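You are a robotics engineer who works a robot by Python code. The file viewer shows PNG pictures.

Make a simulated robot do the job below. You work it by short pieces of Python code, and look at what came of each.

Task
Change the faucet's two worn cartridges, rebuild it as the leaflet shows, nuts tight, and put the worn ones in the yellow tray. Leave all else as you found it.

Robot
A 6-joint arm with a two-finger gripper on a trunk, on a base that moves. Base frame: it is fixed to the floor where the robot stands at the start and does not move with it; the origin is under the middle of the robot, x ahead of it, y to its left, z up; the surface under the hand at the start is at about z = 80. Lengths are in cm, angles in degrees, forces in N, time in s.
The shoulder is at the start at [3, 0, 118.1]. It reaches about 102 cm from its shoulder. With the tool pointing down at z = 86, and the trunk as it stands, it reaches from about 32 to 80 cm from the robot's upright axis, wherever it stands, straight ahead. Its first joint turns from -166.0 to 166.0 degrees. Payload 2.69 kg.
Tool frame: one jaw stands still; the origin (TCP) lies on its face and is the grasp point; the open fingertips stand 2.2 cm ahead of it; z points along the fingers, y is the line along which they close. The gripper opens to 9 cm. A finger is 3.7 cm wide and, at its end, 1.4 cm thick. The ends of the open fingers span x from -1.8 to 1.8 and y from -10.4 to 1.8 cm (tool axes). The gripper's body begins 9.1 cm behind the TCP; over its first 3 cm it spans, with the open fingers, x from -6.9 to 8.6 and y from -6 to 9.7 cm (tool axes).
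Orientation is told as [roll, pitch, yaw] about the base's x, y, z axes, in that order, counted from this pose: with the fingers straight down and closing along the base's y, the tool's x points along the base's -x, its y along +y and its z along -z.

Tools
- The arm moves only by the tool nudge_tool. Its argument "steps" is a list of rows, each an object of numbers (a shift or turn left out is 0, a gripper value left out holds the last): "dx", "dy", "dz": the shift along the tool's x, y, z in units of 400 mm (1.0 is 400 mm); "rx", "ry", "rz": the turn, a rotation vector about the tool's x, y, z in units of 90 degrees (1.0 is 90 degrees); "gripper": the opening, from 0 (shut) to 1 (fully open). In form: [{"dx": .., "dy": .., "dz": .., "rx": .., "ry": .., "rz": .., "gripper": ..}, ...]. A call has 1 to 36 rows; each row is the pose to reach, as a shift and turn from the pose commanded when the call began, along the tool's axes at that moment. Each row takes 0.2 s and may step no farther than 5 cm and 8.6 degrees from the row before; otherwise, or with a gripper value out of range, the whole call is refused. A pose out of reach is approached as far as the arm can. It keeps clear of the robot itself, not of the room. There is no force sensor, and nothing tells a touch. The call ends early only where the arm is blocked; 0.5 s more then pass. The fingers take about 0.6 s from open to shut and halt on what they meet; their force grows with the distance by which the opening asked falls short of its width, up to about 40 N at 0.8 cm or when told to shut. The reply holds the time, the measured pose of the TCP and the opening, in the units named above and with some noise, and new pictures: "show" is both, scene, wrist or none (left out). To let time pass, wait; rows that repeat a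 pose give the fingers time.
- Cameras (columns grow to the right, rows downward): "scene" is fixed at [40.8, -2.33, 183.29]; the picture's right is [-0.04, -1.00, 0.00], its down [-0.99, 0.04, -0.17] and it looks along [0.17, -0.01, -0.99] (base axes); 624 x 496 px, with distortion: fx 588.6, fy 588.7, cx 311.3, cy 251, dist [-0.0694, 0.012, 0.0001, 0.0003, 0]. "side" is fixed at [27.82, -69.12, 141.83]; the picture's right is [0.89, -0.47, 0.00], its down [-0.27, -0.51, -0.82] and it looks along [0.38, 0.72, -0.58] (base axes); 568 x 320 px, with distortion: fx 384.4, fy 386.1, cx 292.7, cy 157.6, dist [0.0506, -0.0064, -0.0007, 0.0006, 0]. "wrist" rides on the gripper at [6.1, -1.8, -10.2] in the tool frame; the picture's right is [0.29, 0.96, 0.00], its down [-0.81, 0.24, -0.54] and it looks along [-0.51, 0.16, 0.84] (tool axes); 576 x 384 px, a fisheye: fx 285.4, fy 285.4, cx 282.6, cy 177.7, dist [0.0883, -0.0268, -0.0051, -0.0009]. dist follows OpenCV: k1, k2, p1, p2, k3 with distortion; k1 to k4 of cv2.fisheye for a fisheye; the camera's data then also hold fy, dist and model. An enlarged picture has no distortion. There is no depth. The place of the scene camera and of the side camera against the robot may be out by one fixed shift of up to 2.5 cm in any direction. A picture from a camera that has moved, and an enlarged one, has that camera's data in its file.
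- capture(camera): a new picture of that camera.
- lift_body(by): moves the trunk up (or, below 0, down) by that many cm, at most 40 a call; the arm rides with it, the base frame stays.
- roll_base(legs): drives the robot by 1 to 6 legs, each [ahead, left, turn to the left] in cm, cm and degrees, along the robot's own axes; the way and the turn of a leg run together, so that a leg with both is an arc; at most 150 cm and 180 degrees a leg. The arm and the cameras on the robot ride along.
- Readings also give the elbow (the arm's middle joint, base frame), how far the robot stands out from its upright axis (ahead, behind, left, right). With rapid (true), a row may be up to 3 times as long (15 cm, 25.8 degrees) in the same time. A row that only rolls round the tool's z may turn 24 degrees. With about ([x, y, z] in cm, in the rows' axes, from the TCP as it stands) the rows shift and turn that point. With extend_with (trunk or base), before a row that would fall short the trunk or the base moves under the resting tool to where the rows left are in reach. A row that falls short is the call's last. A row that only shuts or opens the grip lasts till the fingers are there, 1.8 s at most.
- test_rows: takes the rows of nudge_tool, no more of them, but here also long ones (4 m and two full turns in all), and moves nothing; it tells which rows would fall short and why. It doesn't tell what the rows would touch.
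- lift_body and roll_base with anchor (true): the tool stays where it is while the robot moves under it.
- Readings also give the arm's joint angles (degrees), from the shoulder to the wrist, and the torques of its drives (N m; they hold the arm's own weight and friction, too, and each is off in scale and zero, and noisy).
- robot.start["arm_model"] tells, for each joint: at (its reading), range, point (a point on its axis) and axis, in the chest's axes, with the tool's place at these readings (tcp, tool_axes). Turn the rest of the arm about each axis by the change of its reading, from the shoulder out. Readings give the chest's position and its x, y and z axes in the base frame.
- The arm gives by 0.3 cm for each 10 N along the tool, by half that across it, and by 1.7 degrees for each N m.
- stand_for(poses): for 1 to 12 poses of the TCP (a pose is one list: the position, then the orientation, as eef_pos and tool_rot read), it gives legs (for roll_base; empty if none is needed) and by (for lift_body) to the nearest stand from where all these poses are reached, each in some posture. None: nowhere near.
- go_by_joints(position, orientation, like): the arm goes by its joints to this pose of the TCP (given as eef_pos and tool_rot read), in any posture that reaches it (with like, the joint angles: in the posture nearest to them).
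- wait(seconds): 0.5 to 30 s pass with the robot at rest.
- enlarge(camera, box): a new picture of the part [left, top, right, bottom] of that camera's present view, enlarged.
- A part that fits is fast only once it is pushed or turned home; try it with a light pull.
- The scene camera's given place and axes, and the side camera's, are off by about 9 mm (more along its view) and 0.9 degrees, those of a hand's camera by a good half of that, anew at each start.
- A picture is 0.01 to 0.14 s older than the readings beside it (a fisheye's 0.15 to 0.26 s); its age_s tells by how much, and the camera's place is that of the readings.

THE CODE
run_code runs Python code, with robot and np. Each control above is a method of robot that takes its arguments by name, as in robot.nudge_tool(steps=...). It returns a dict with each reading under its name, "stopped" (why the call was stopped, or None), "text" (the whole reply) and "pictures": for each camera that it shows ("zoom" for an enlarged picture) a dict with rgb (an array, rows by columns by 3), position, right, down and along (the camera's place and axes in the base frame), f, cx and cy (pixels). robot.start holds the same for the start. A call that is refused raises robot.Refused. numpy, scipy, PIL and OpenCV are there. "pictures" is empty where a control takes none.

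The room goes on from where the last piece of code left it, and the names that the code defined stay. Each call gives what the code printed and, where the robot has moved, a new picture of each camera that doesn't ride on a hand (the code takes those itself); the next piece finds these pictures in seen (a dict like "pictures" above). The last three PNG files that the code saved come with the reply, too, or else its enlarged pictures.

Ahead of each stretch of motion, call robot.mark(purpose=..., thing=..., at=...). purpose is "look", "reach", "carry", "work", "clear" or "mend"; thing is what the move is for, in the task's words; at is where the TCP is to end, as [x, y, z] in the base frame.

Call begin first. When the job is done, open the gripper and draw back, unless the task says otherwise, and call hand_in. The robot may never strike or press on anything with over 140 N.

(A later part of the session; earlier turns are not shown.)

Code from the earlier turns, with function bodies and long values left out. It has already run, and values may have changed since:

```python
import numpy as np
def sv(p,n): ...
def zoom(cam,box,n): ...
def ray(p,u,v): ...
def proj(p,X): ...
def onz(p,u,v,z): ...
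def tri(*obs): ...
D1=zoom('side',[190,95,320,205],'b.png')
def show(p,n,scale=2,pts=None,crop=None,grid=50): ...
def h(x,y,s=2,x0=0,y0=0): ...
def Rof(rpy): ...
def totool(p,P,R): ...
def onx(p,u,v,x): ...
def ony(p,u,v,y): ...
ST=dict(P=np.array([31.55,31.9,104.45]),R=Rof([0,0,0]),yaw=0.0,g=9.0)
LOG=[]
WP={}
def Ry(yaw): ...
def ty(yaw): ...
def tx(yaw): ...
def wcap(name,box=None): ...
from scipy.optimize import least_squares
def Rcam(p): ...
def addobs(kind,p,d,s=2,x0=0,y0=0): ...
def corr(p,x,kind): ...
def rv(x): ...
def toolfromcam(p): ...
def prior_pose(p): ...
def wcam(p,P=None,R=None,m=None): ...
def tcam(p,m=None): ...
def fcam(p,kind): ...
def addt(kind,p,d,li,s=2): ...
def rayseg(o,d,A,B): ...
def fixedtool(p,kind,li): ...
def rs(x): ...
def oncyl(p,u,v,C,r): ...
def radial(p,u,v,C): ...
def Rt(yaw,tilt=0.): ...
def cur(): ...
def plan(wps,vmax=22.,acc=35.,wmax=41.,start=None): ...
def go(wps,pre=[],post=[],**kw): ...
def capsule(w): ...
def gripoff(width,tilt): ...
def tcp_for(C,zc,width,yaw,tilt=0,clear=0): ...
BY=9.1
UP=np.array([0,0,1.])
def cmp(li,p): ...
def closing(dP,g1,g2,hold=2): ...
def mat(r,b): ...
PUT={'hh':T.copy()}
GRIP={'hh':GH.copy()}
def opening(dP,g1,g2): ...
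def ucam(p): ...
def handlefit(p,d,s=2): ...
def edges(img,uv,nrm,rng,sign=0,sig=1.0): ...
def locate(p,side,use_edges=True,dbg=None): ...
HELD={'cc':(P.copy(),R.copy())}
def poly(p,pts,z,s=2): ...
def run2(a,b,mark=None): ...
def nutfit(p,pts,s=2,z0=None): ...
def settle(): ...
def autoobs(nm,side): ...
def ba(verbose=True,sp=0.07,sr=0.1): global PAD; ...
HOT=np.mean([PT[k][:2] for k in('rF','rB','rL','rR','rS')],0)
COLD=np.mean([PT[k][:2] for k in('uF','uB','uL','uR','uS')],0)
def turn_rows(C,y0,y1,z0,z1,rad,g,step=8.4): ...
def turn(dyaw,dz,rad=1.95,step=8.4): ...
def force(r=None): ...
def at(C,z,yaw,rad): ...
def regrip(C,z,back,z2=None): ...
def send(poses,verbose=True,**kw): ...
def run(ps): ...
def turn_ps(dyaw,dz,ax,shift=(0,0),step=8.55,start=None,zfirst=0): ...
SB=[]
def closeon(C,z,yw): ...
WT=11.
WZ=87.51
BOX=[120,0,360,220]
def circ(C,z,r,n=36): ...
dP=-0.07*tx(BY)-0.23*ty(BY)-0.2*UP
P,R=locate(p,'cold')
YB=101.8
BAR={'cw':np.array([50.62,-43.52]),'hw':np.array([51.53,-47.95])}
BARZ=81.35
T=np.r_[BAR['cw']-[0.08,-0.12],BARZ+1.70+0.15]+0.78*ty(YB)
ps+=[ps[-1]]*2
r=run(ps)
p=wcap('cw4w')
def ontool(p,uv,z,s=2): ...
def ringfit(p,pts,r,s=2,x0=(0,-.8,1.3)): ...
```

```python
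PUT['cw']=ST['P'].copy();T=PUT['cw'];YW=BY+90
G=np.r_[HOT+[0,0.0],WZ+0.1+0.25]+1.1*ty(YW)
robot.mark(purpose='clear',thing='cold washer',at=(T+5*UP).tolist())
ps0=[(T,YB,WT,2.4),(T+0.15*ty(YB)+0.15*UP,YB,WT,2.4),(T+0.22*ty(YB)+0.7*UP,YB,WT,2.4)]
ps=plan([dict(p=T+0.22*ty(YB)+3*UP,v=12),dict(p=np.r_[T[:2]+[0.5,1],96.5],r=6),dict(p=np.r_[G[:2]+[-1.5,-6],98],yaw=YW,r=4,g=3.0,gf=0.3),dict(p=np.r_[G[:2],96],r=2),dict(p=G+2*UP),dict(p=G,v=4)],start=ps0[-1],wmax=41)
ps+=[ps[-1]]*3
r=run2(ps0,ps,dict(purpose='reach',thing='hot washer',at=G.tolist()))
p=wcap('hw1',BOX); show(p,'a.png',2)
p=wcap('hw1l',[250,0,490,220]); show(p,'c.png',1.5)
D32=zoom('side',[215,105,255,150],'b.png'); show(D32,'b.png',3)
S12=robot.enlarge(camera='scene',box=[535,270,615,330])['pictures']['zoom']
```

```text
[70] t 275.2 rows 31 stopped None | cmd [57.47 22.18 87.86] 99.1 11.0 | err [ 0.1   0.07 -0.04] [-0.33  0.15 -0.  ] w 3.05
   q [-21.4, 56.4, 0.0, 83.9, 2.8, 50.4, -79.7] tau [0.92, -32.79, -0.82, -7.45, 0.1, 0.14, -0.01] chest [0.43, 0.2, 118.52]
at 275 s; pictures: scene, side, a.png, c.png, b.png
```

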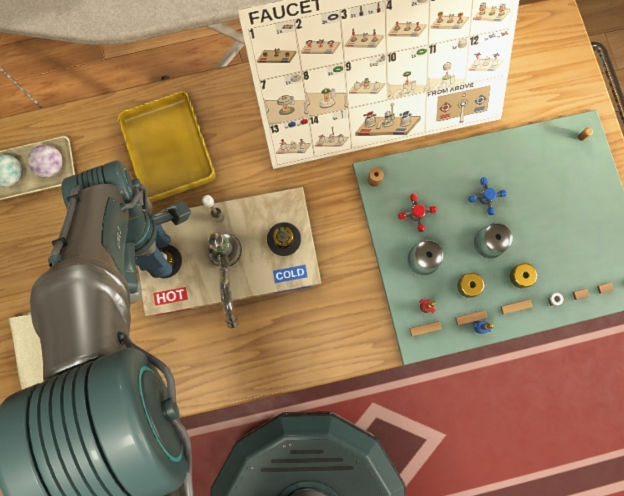

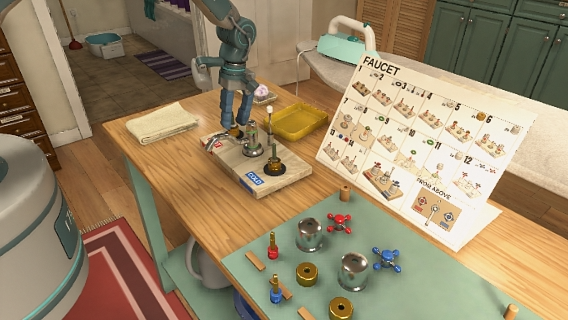

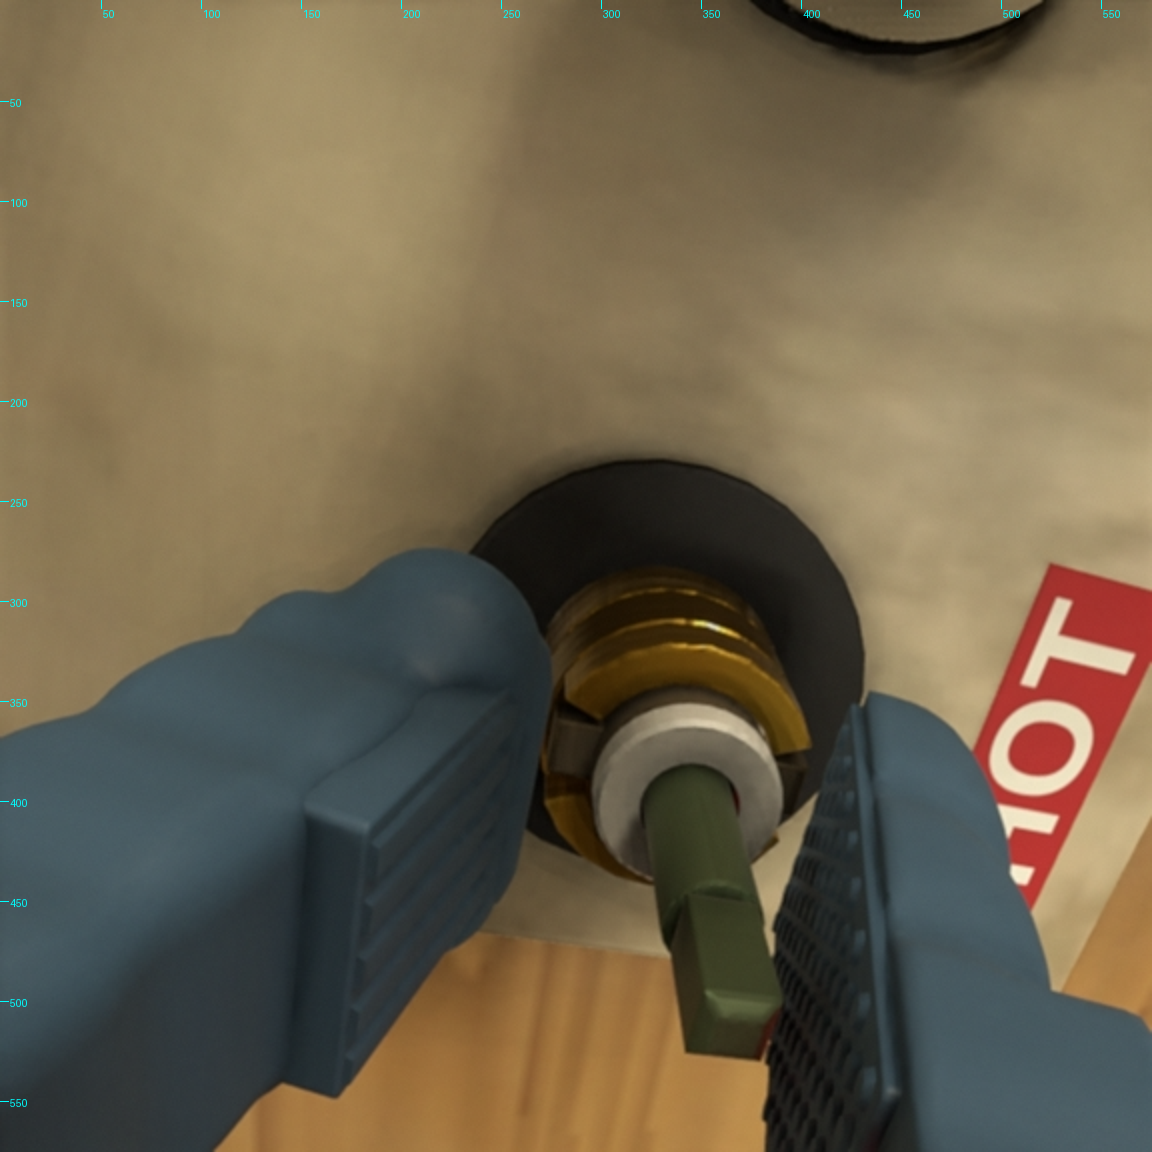

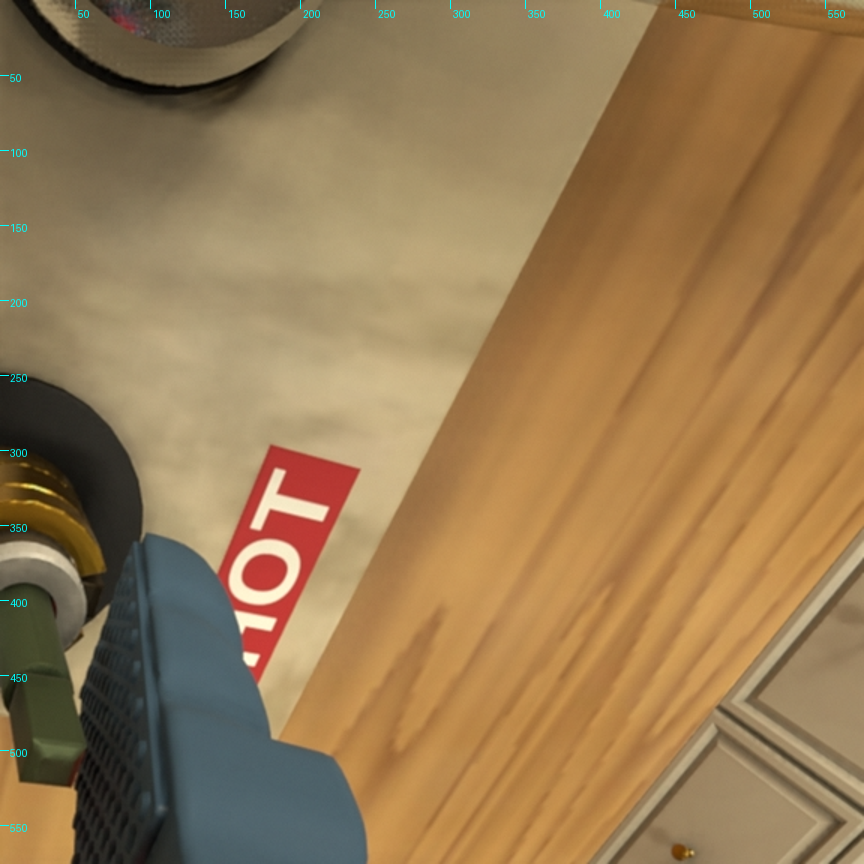

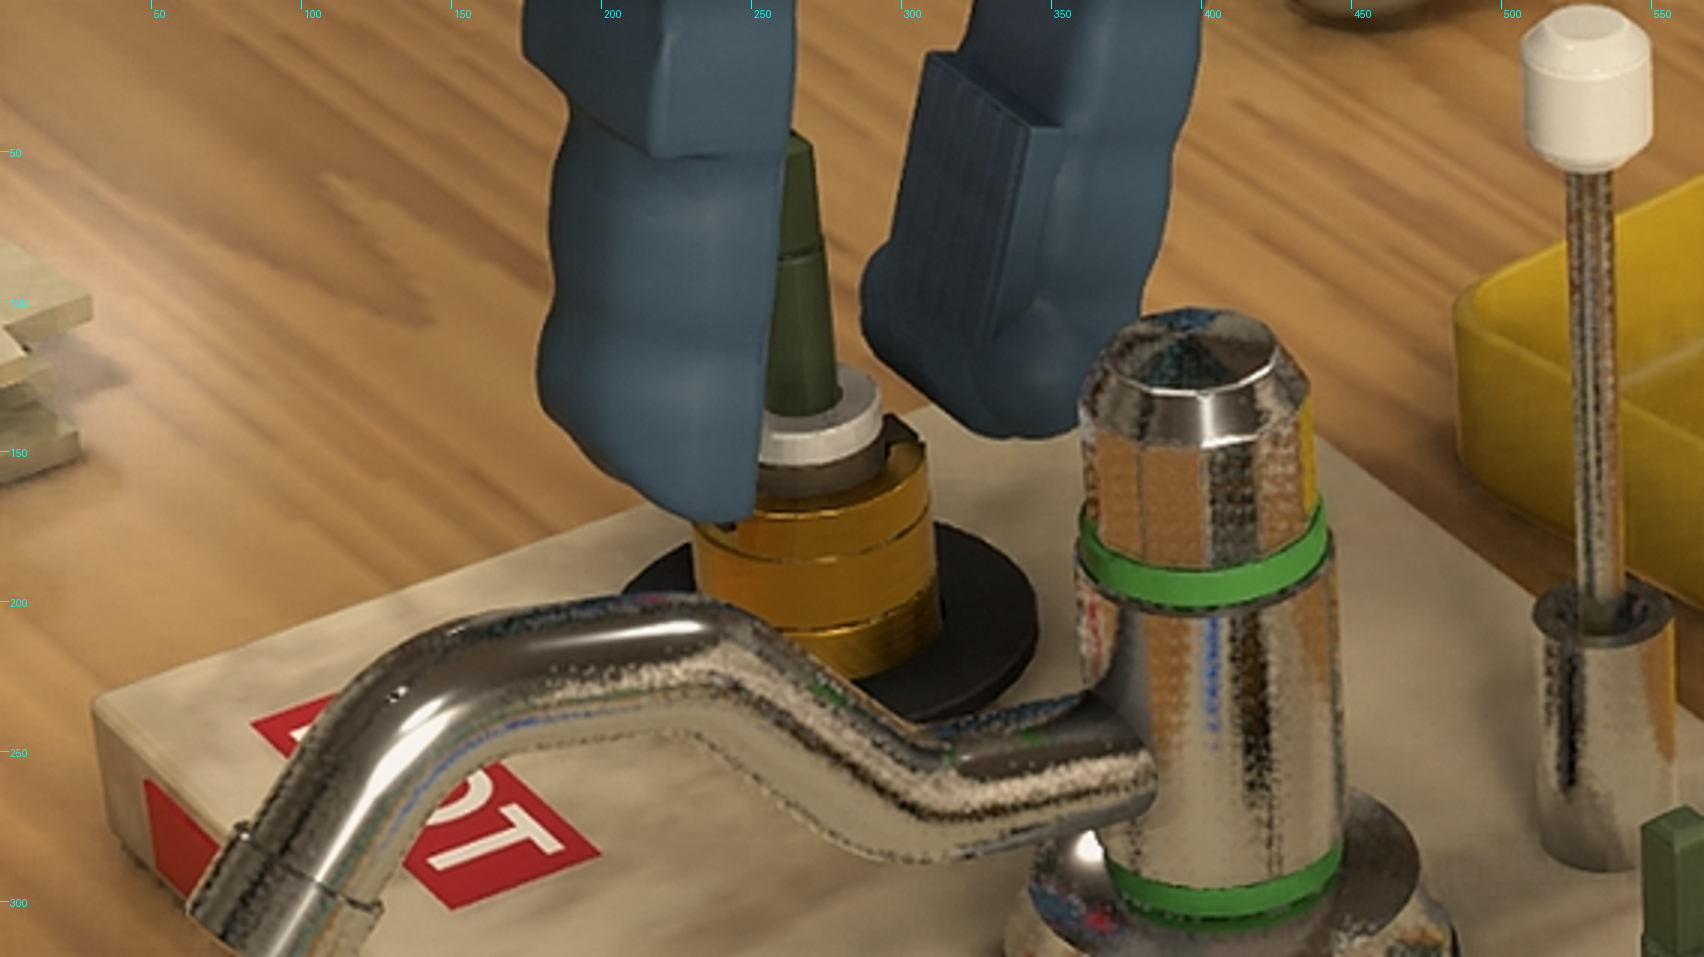

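```python
P,R=locate(WP['hw1l'],'hot')
d32=fcam(D32,'side');tip=P+R@np.array([1.5,.1,2.18]);print(tip,np.round(radial(d32,*h(752,518,3),tip[:2]),2))
zt=P[2]-86.25
for nm,pts,z in(('cw1',[(594,820),(782,825),(690,743),(620,765),(760,768)],87.79-86.25),('hw1',[(593,795),(783,798),(690,719),(620,741),(760,745)],zt)):
    X=np.array([ontool(WP[nm],uv,z)[:2] for uv in pts]);print(nm,least_squares(lambda c:np.linalg.norm(X-c,axis=1)-1.03,[0,-1]).x)
show(WP['hw1'],'a.png',4,crop=(220,220,460,550),pts=proj(wcam(WP['hw1']),np.r_[circ(HOT,85.33,1.58),circ(HOT,86.25,1.03),circ(HOT,82.68,2.88),[np.r_[HOT,90.06]]]))
```

```text
locate[70] n=58 med=0.08 true-cmd [0.1  0.07 0.02] [-0.3   0.13 -0.04] axis in tool [ 0.05 -0.99] z 87.88
[57.29 20.68 85.77] [ 0.07 85.58]
cw1 [-0.08 -1.03]
hw1 [ 0.15 -1.08]
at 275 s; pictures: a.png
```

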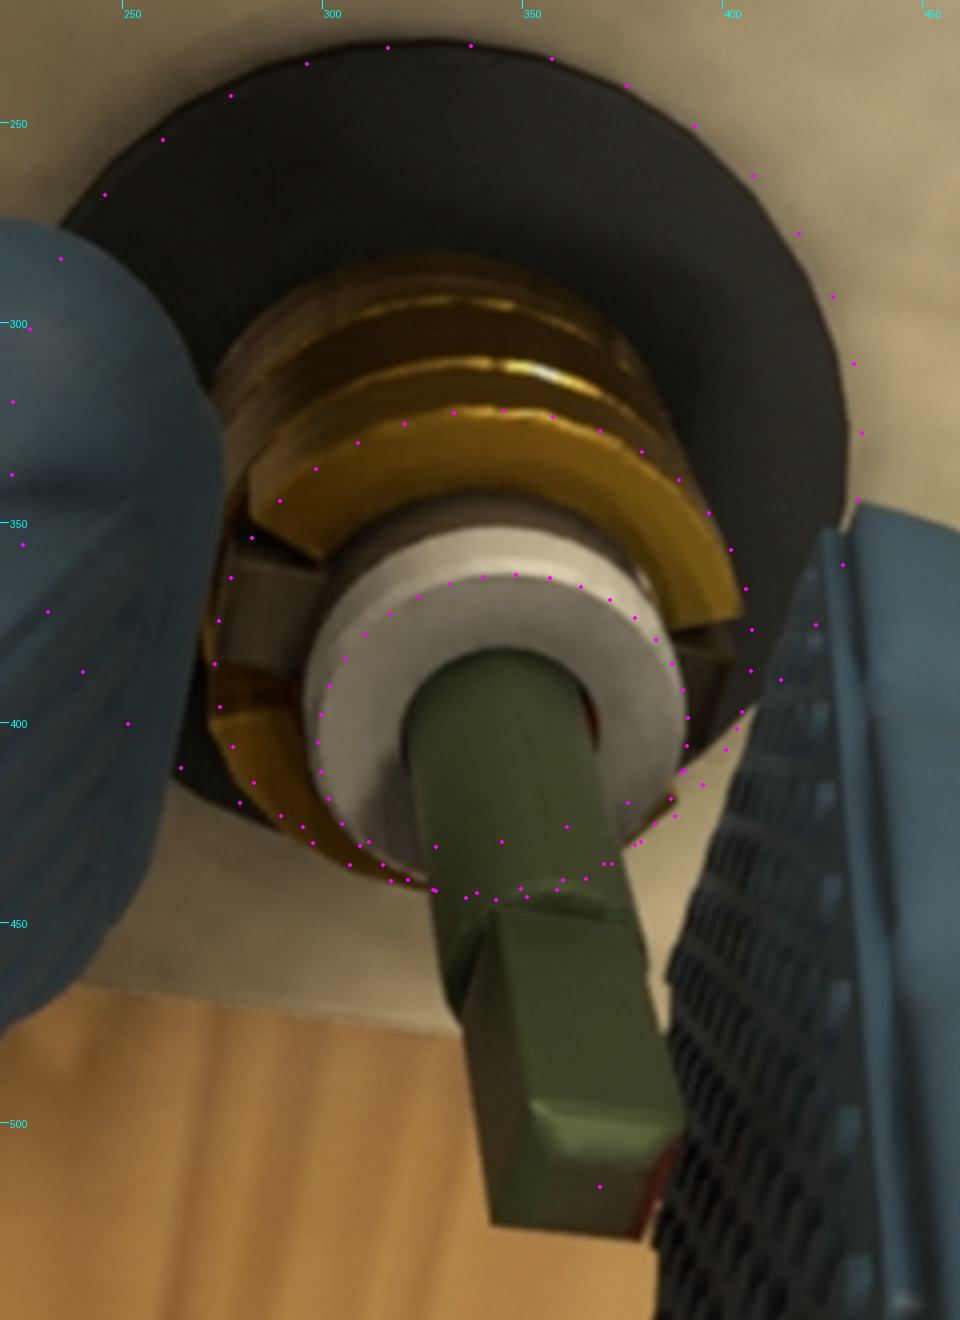

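```python
dP=0.13*tx(YW)-0.26*ty(YW)-0.2*UP
robot.mark(purpose='work',thing='hot washer',at=(ST['P']+dP+5*UP).tolist())
r=run(closing(dP,2.4,1.5))
GRIP['hw']=ST['P'].copy()
p=wcap('hw2',BOX); show(p,'a.png',1.5)
if 1.8<r['width']<2.1:
    G=GRIP['hw'];T=PUT['cw']+4.56*tx(YB)+0.03*ty(YB)+0.03*UP;PUT['hw']=T.copy()
    robot.mark(purpose='carry',thing='hot washer',at=T.tolist())
    ps=plan([dict(p=G+4.6*UP,v=4),dict(p=np.r_[G[:2],97],r=3),dict(p=np.r_[T[:2],95],yaw=YB,r=7),dict(p=T+1.5*UP),dict(p=T,v=3)]);ps+=[ps[-1]]*2
    r=run(ps)
    p=wcap('hw3',BOX); show(p,'b.png',1.5)
    S13=zoom('scene',[120,175,330,335],'c.png')
```

```text
[71] t 276.7 rows 5 stopped None | cmd [57.75 22.09 87.66] 99.1 11.0 | err [ 0.13 -0.   -0.18] [0.1  0.02 0.1 ] w 1.93
   q [-21.0, 56.9, 0.0, 83.3, 3.1, 50.4, -80.2] tau [0.93, -32.34, -0.99, -7.39, 0.16, 0.19, -0.03] chest [0.44, 0.2, 118.52]
[72] t 283.2 rows 32 stopped None | cmd [ 50.68 -48.03  83.23] 101.8 11.0 | err [-0.09 -0.15 -0.01] [-0.04  0.2   0.  ] w 1.93
   q [42.2, 69.7, 0.0, 62.2, -11.0, 55.0, -137.2] tau [0.69, -33.92, -0.82, -7.93, -0.07, -0.05, -0.01] chest [0.34, -0.21, 118.57]
at 283 s; pictures: scene, side, a.png, b.png, c.png
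```

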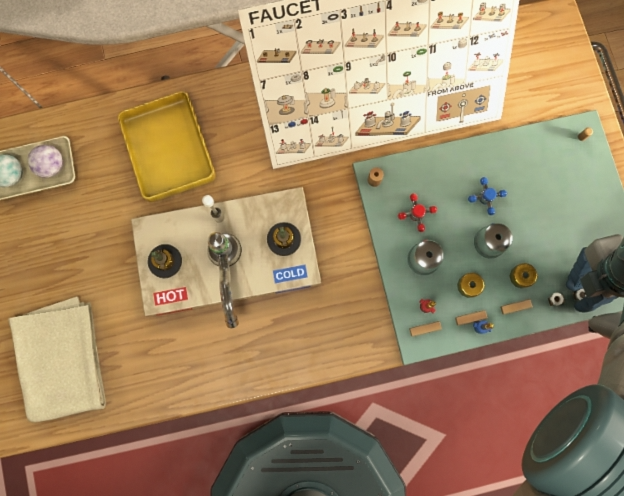

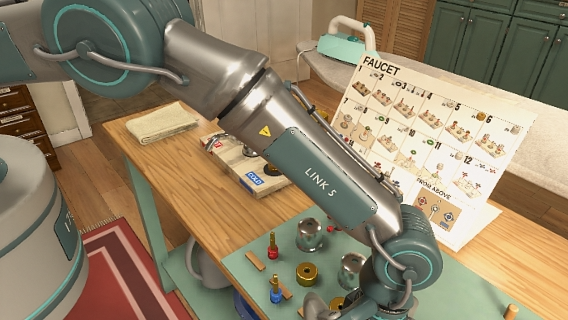

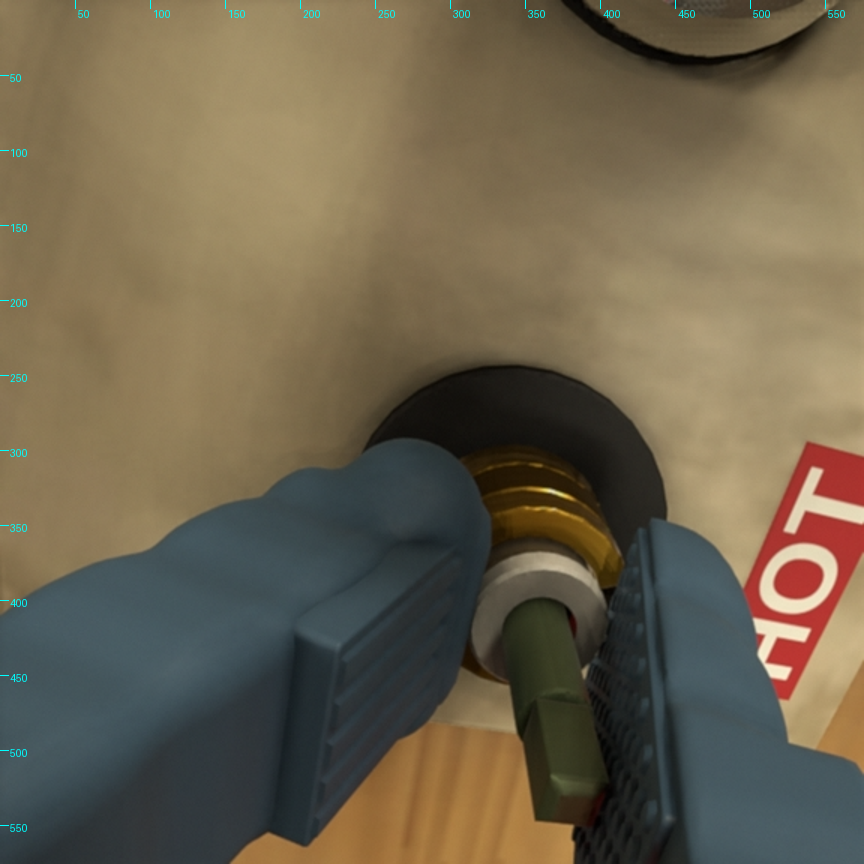

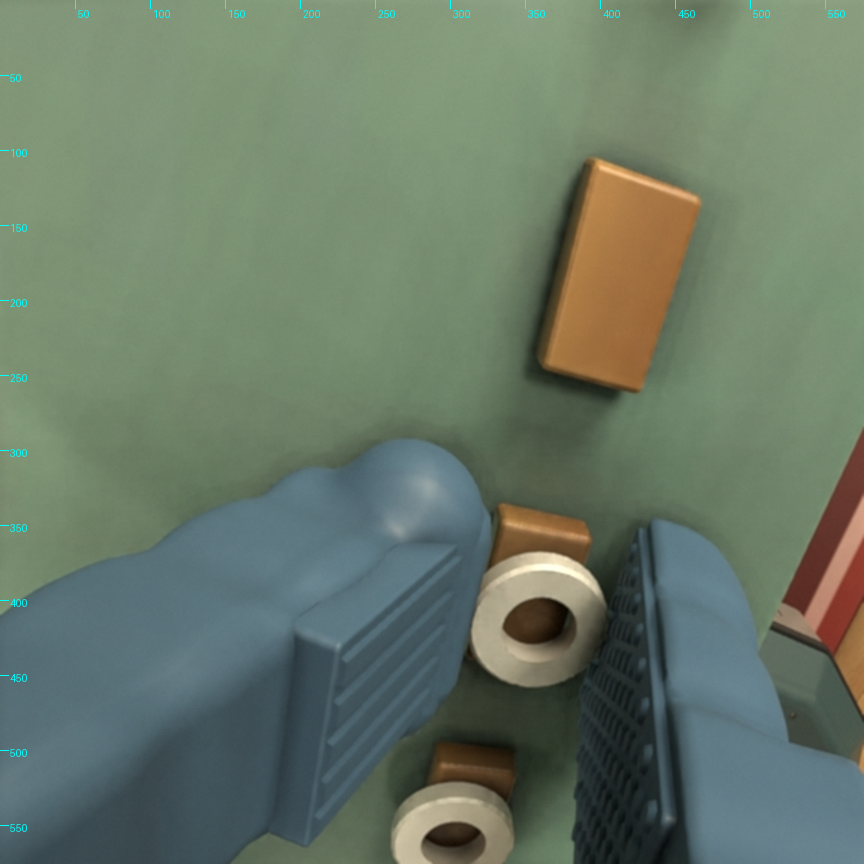

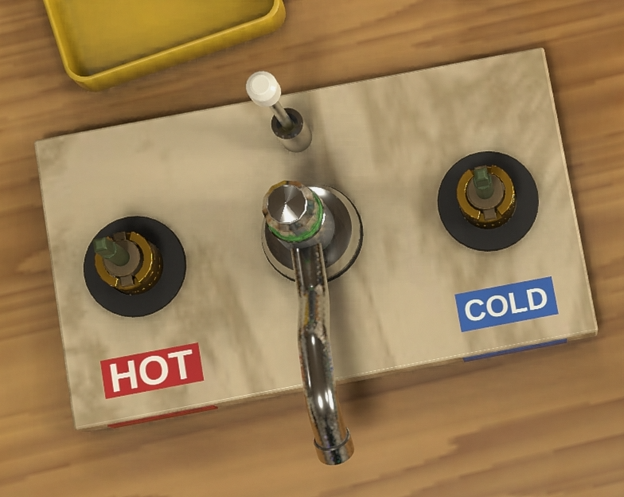

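```python
S14=zoom('scene',[105,80,235,210],'a.png');show(S14,'a.png',1.5)
s14=fcam(S14,'scene');sc=fcam(robot.start['pictures']['scene'],'scene')
for uv in[(118,113),(188,91),(216,178),(143,200)]: print(onz(sc,*uv,82.9))
print(tri((sc,118,113),(fcam(D1,'side'),*h(822,42))),tri((sc,215,178),(fcam(D1,'side'),*h(790,228))))
for C in([74.5,23.5],[75.5,18.5],[77,19.5],[73.5,24.5]):
    ps=[(np.r_[ST['P'][:2],98],YB,WT,3),(np.r_[COLD,98],BY,0,3),(np.r_[C,98],BY,0,3),(np.r_[C,85]+.5*ty(BY),BY,0,3)]
    print(C,send(ps,test=True)['text'])
```

```text
[85.25 31.32 82.9 ]
[89.   18.92 82.9 ]
[72.77 13.78 82.9 ]
[69.21 26.31 82.9 ]
(array([85.05, 31.42, 82.78]), [0.25, 0.25]) (array([72.96, 13.8 , 83.26]), [0.31, 0.31])
[74.5, 23.5] every row is in reach
[75.5, 18.5] every row is in reach
[77, 19.5] every row is in reach
[73.5, 24.5] every row is in reach
at 283 s; pictures: scene, side, a.png
```

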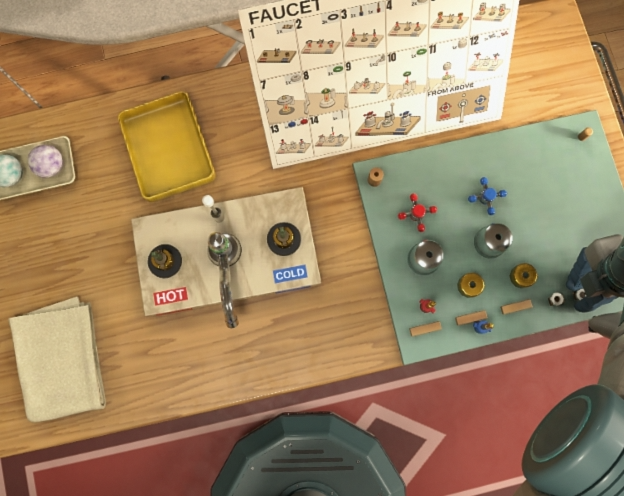

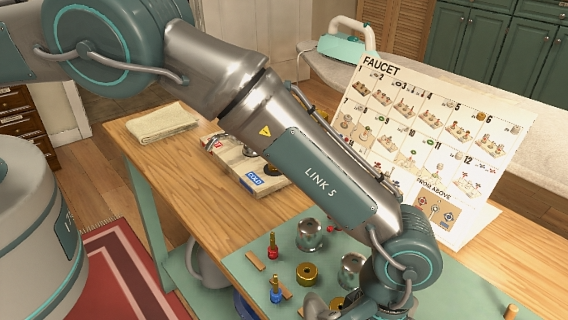

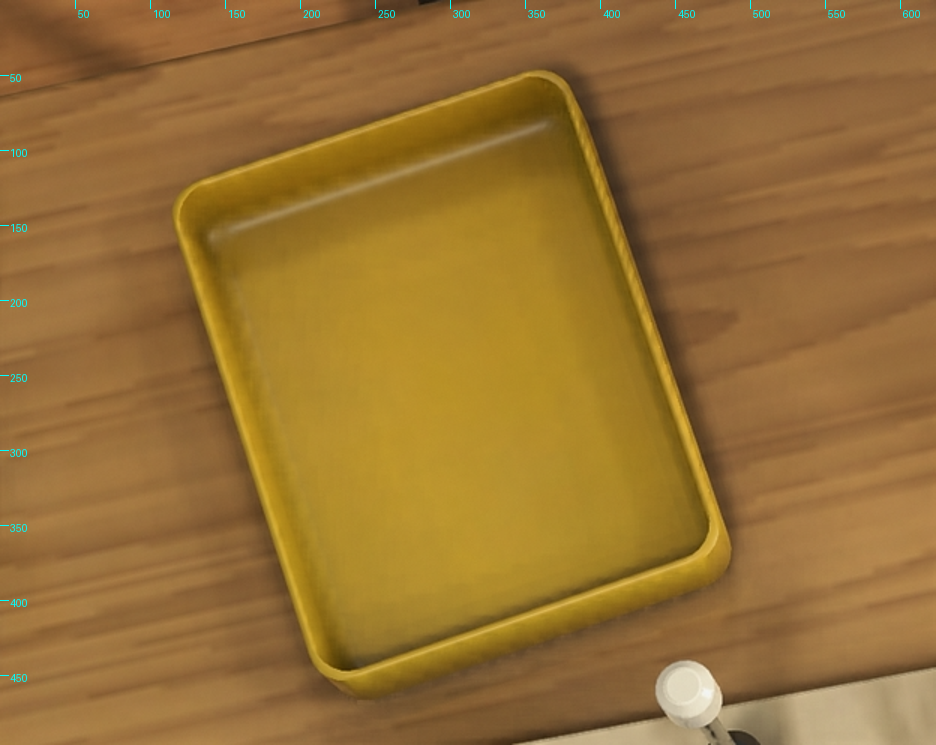

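```python
T=PUT['hw']
G=np.r_[COLD+[0,0.03],88.4]+0.85*ty(BY)
robot.mark(purpose='clear',thing='hot washer',at=(T+5*UP).tolist())
ps0=[(T,YB,WT,2.4),(T+0.15*ty(YB)+0.15*UP,YB,WT,2.4),(T+0.22*ty(YB)+0.7*UP,YB,WT,2.4)]
ps=plan([dict(p=T+0.22*ty(YB)+3*UP,v=12),dict(p=np.r_[T[:2]+[0.5,1],95],yaw=YB-5,r=6),dict(p=np.r_[G[:2],96],yaw=BY,tilt=0,r=2.5,g=2.0,gf=0.3),dict(p=G+2*UP),dict(p=G,v=5)],start=ps0[-1],wmax=41)
ps+=[ps[-1]]*2
r=run2(ps0,ps,dict(purpose='reach',thing='worn cold cartridge',at=G.tolist()))
p=wcap('co1',BOX); show(p,'a.png',2);P,R=locate(p,'cold')
```

```text
[73] t 288.6 rows 25 stopped None | cmd [61.72  3.18 88.4 ] 9.1 0.0 | err [0.08 0.11 0.07] [0.2  0.03 0.2 ] w 2.0
   q [-3.1, 51.0, 0.0, 94.4, 0.3, 34.5, -6.3] tau [0.75, -31.23, -1.24, -6.59, -0.06, -0.15, -0.06] chest [0.48, 0.06, 118.58]
locate[73] n=88 med=0.14 true-cmd [ 0.04  0.07 -0.03] [0.15 0.13 0.13] axis in tool [ 0.05 -0.95] z 88.37
at 289 s; pictures: scene, side, a.png
```

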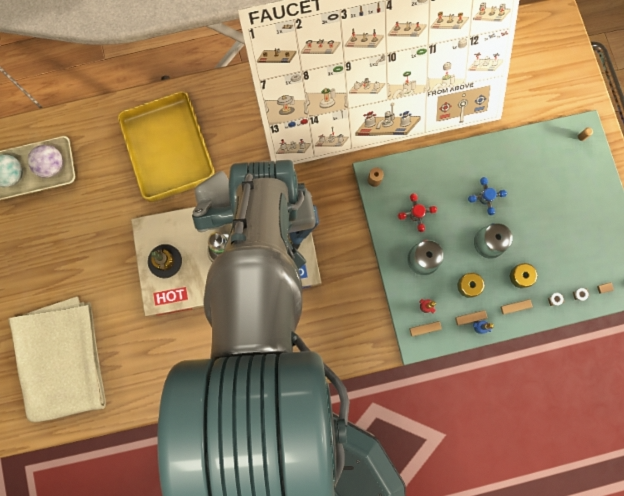

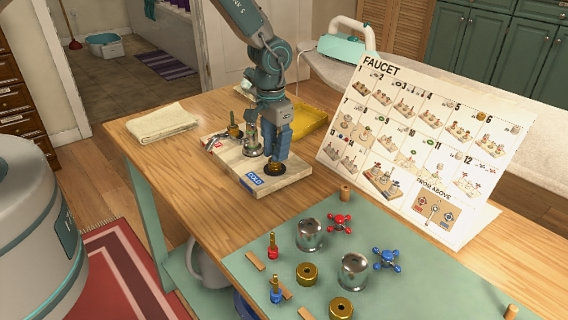

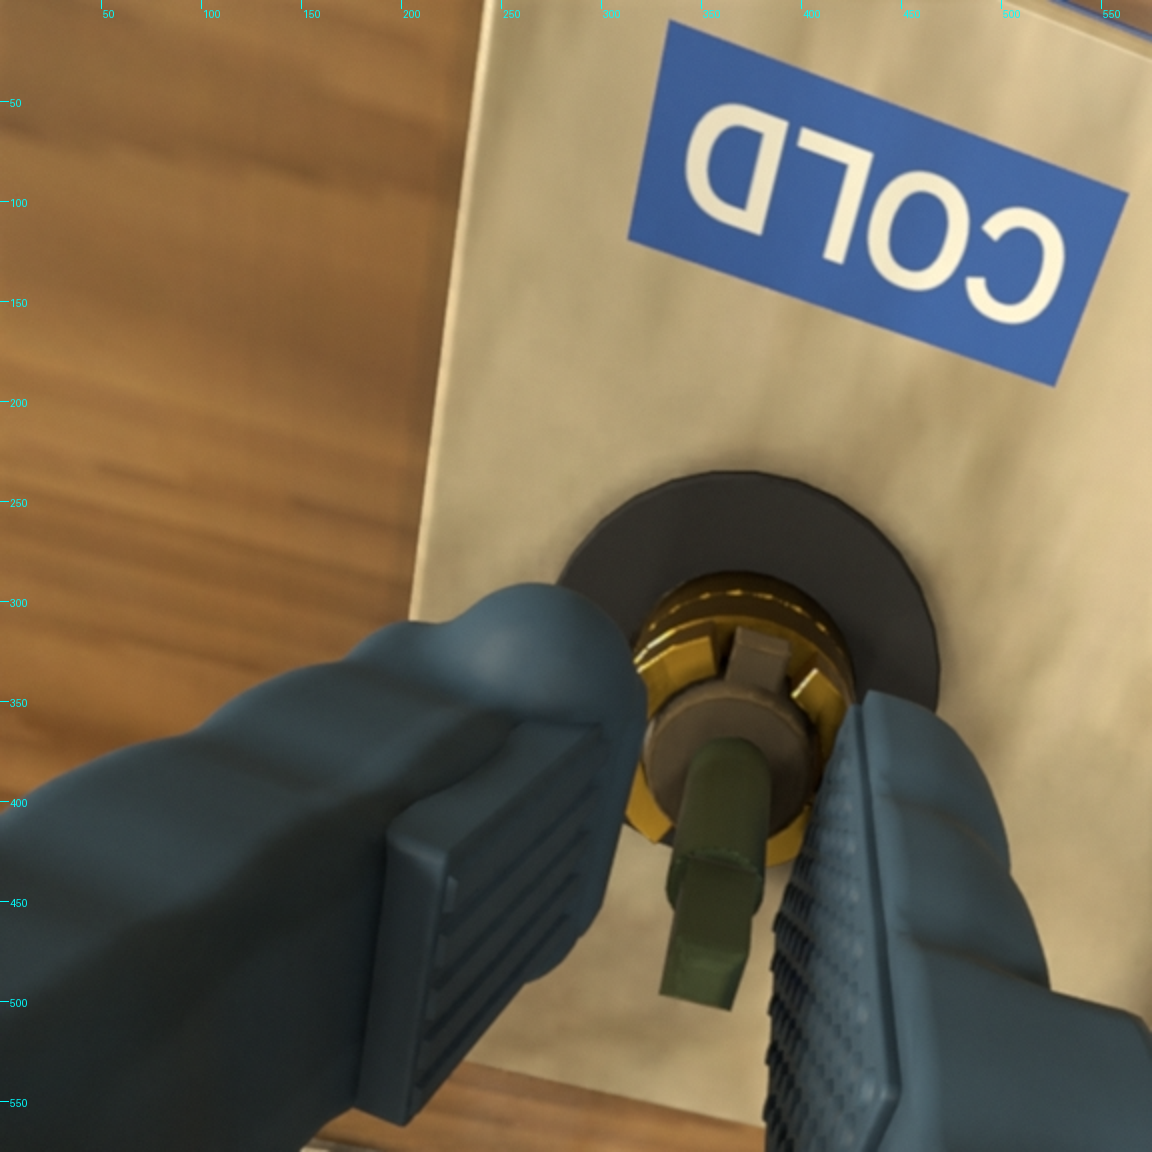

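```python
dP=0.05*tx(BY)-0.46*ty(BY)-0.05*UP
robot.mark(purpose='work',thing='worn cold cartridge',at=(ST['P']+dP+3*UP).tolist())
r=run(closing(dP,1.35,0.0))
GRIP['co']=ST['P'].copy()
p=wcap('co2',BOX); show(p,'a.png',2);P,R=locate(p,'cold');HELD['co']=(P.copy(),R.copy())
if 0.6<r['width']<1.15:
    G=GRIP['co']
    r=go([dict(p=G+3*UP,v=3.5)])
    p=wcap('co3',BOX); show(p,'b.png',2)
    D33=zoom('side',[255,135,295,180],'c.png'); show(D33,'c.png',3)
```

```text
[74] t 290.2 rows 5 stopped None | cmd [61.74  2.72 88.35] 9.1 0.0 | err [ 0.06 -0.08 -0.05] [0.36 0.26 0.2 ] w 0.79
   q [-2.4, 51.1, 0.0, 94.4, 0.6, 34.4, -7.3] tau [1.93, -30.3, -0.86, -6.44, -0.49, -0.01, -0.01] chest [0.47, 0.09, 118.58]
locate[74] n=81 med=0.18 true-cmd [-0.   -0.05 -0.1 ] [0.39 0.22 0.14] axis in tool [-0.06 -0.37] z 88.25
[75] t 291.7 rows 5 stopped None | cmd [61.74  2.72 91.35] 9.1 0.0 | err [ 0.07 -0.02 -0.27] [0.17 0.23 0.1 ] w 0.79
   q [-2.6, 48.0, 0.0, 95.0, 0.3, 36.9, -6.9] tau [0.74, -30.11, -1.12, -7.34, 0.13, -0.09, -0.01] chest [0.47, 0.06, 118.58]
at 292 s; pictures: scene, side, a.png, b.png, c.png
```

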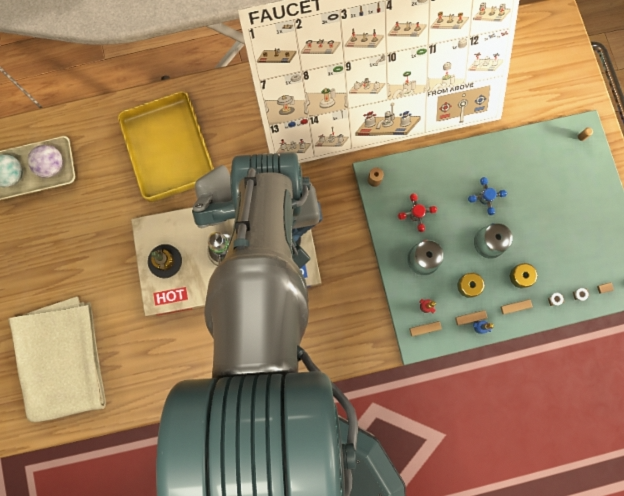

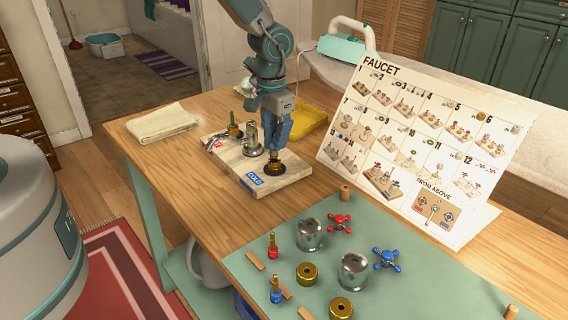

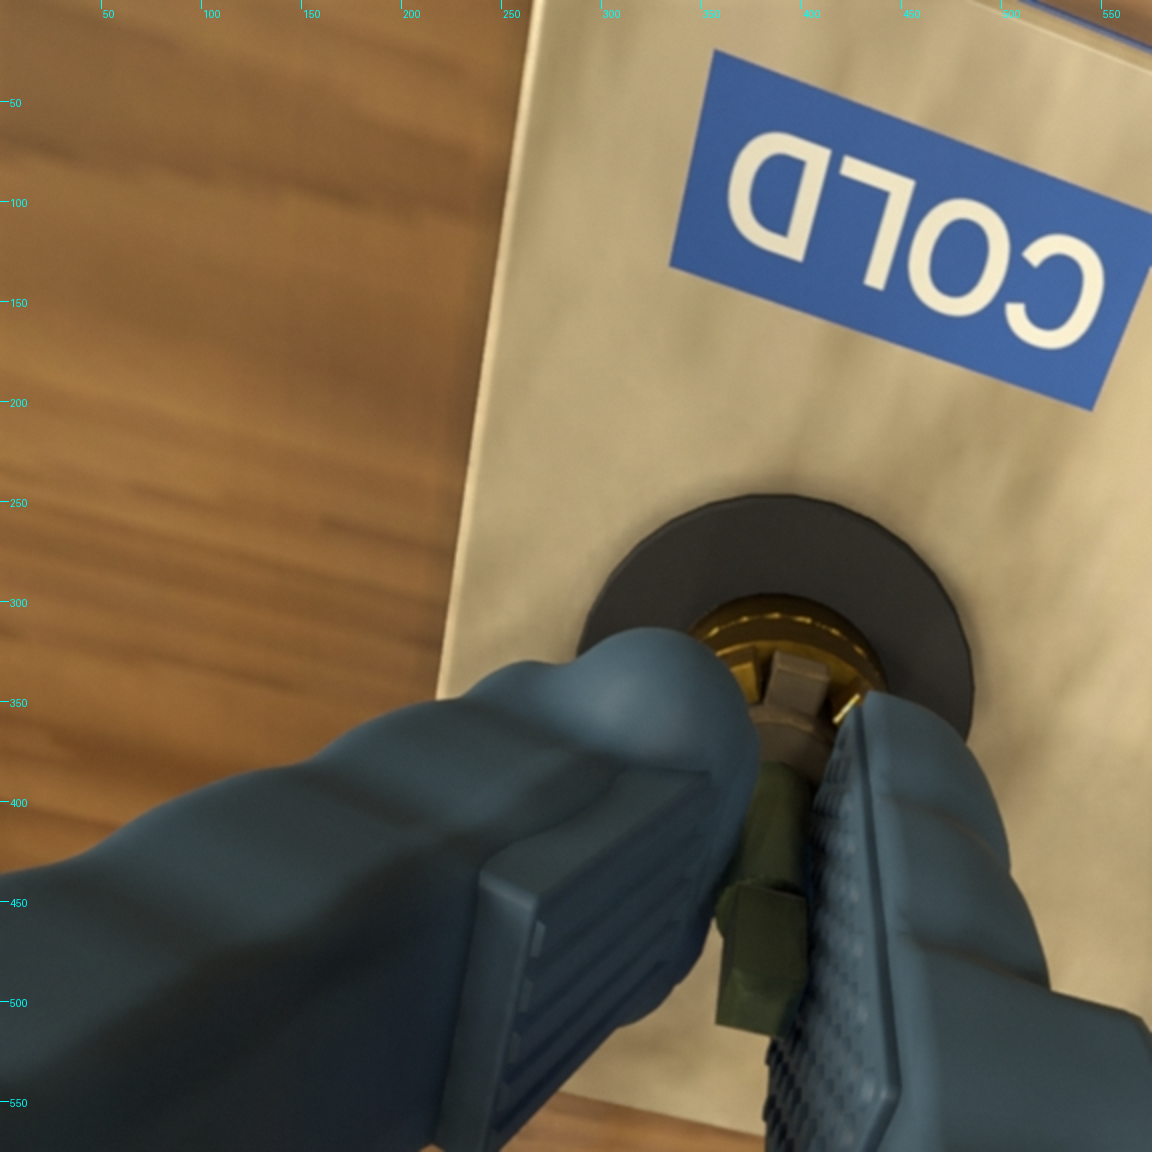

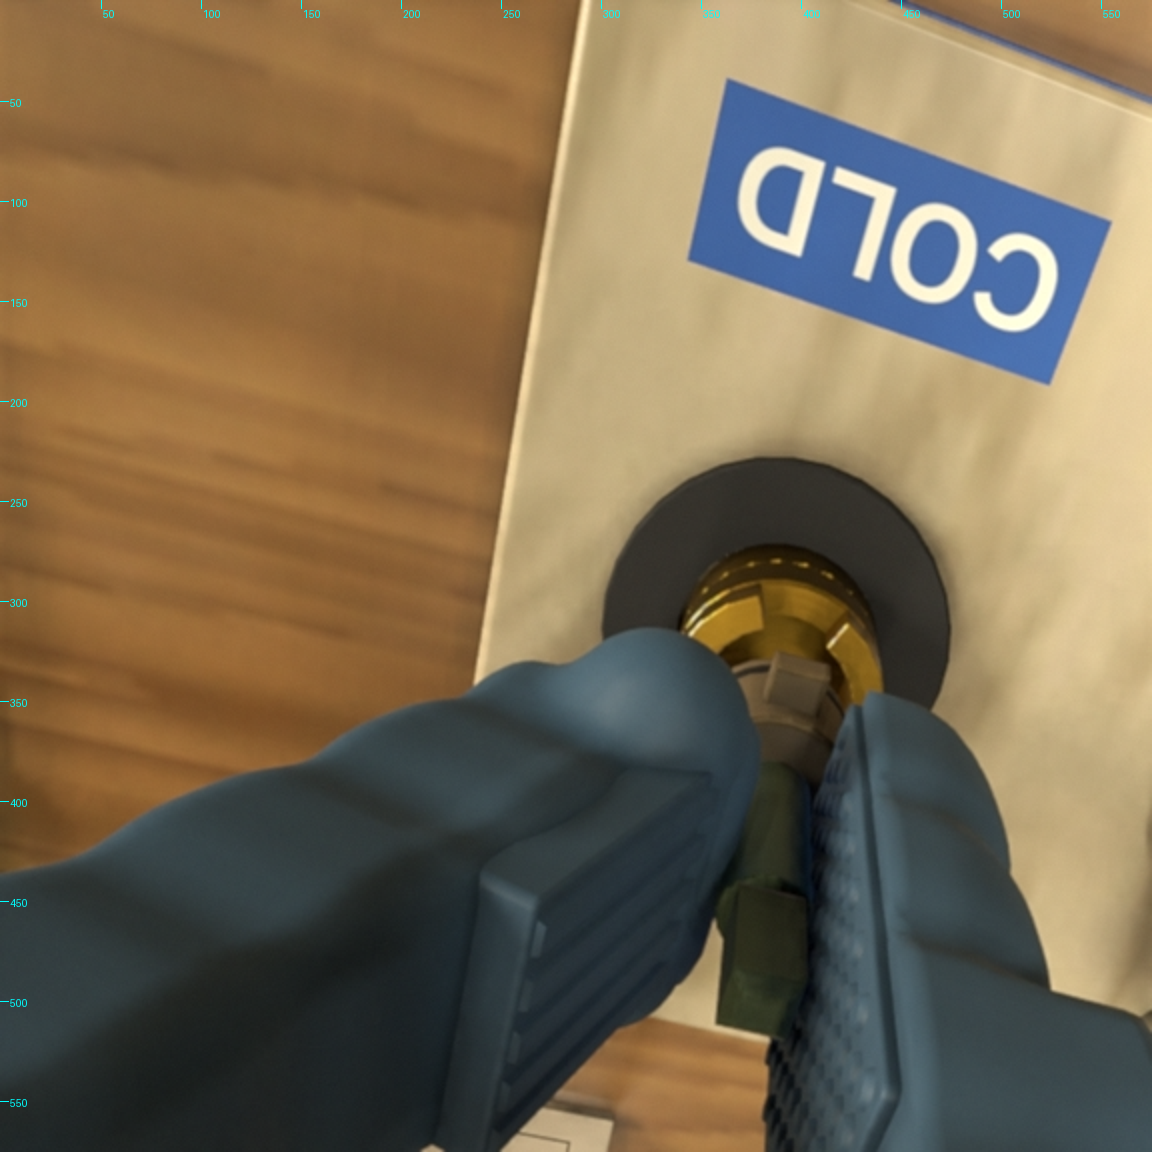

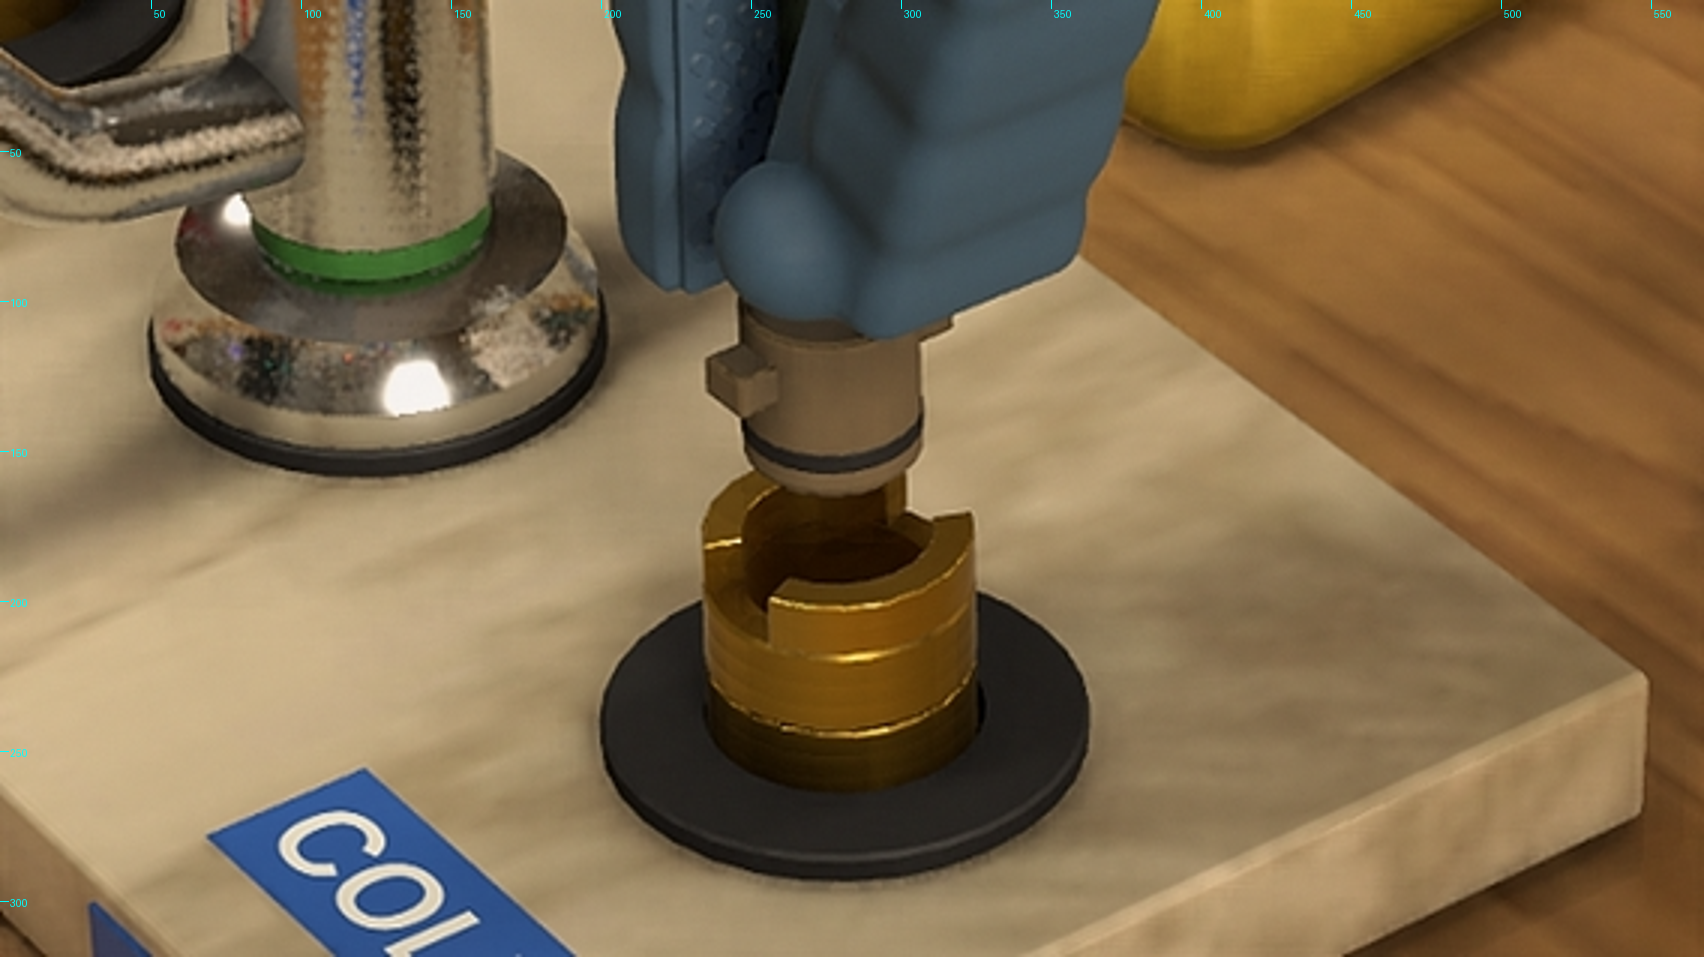

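```python
T=np.r_[74.6,23.7,85.15]+0.4*ty(BY)
robot.mark(purpose='carry',thing='worn cold cartridge',at=T.tolist())
ps=plan([dict(p=np.r_[ST['P'][:2],101.5],r=5),dict(p=np.r_[T[:2],101],r=5),dict(p=T+1.5*UP),dict(p=T,v=3)]);ps+=[ps[-1]]
r=run(ps)
p=wcap('co4'); sv(p,'a.png')
D34=zoom('side',[255,75,335,145],'c.png'); show(D34,'c.png',2)
```

```text
[76] t 295.9 rows 17 stopped None | cmd [74.54 24.09 85.15] 9.1 0.0 | err [ 0.08 -0.12 -0.11] [-0.1  -0.02  0.2 ] w 0.79
   q [-18.6, 76.8, 0.0, 42.1, -0.1, 60.9, 9.4] tau [1.15, -38.17, -0.94, -10.12, -0.12, -0.07, -0.06] chest [0.45, 0.1, 118.56]
at 296 s; pictures: scene, side, a.png, c.png
```

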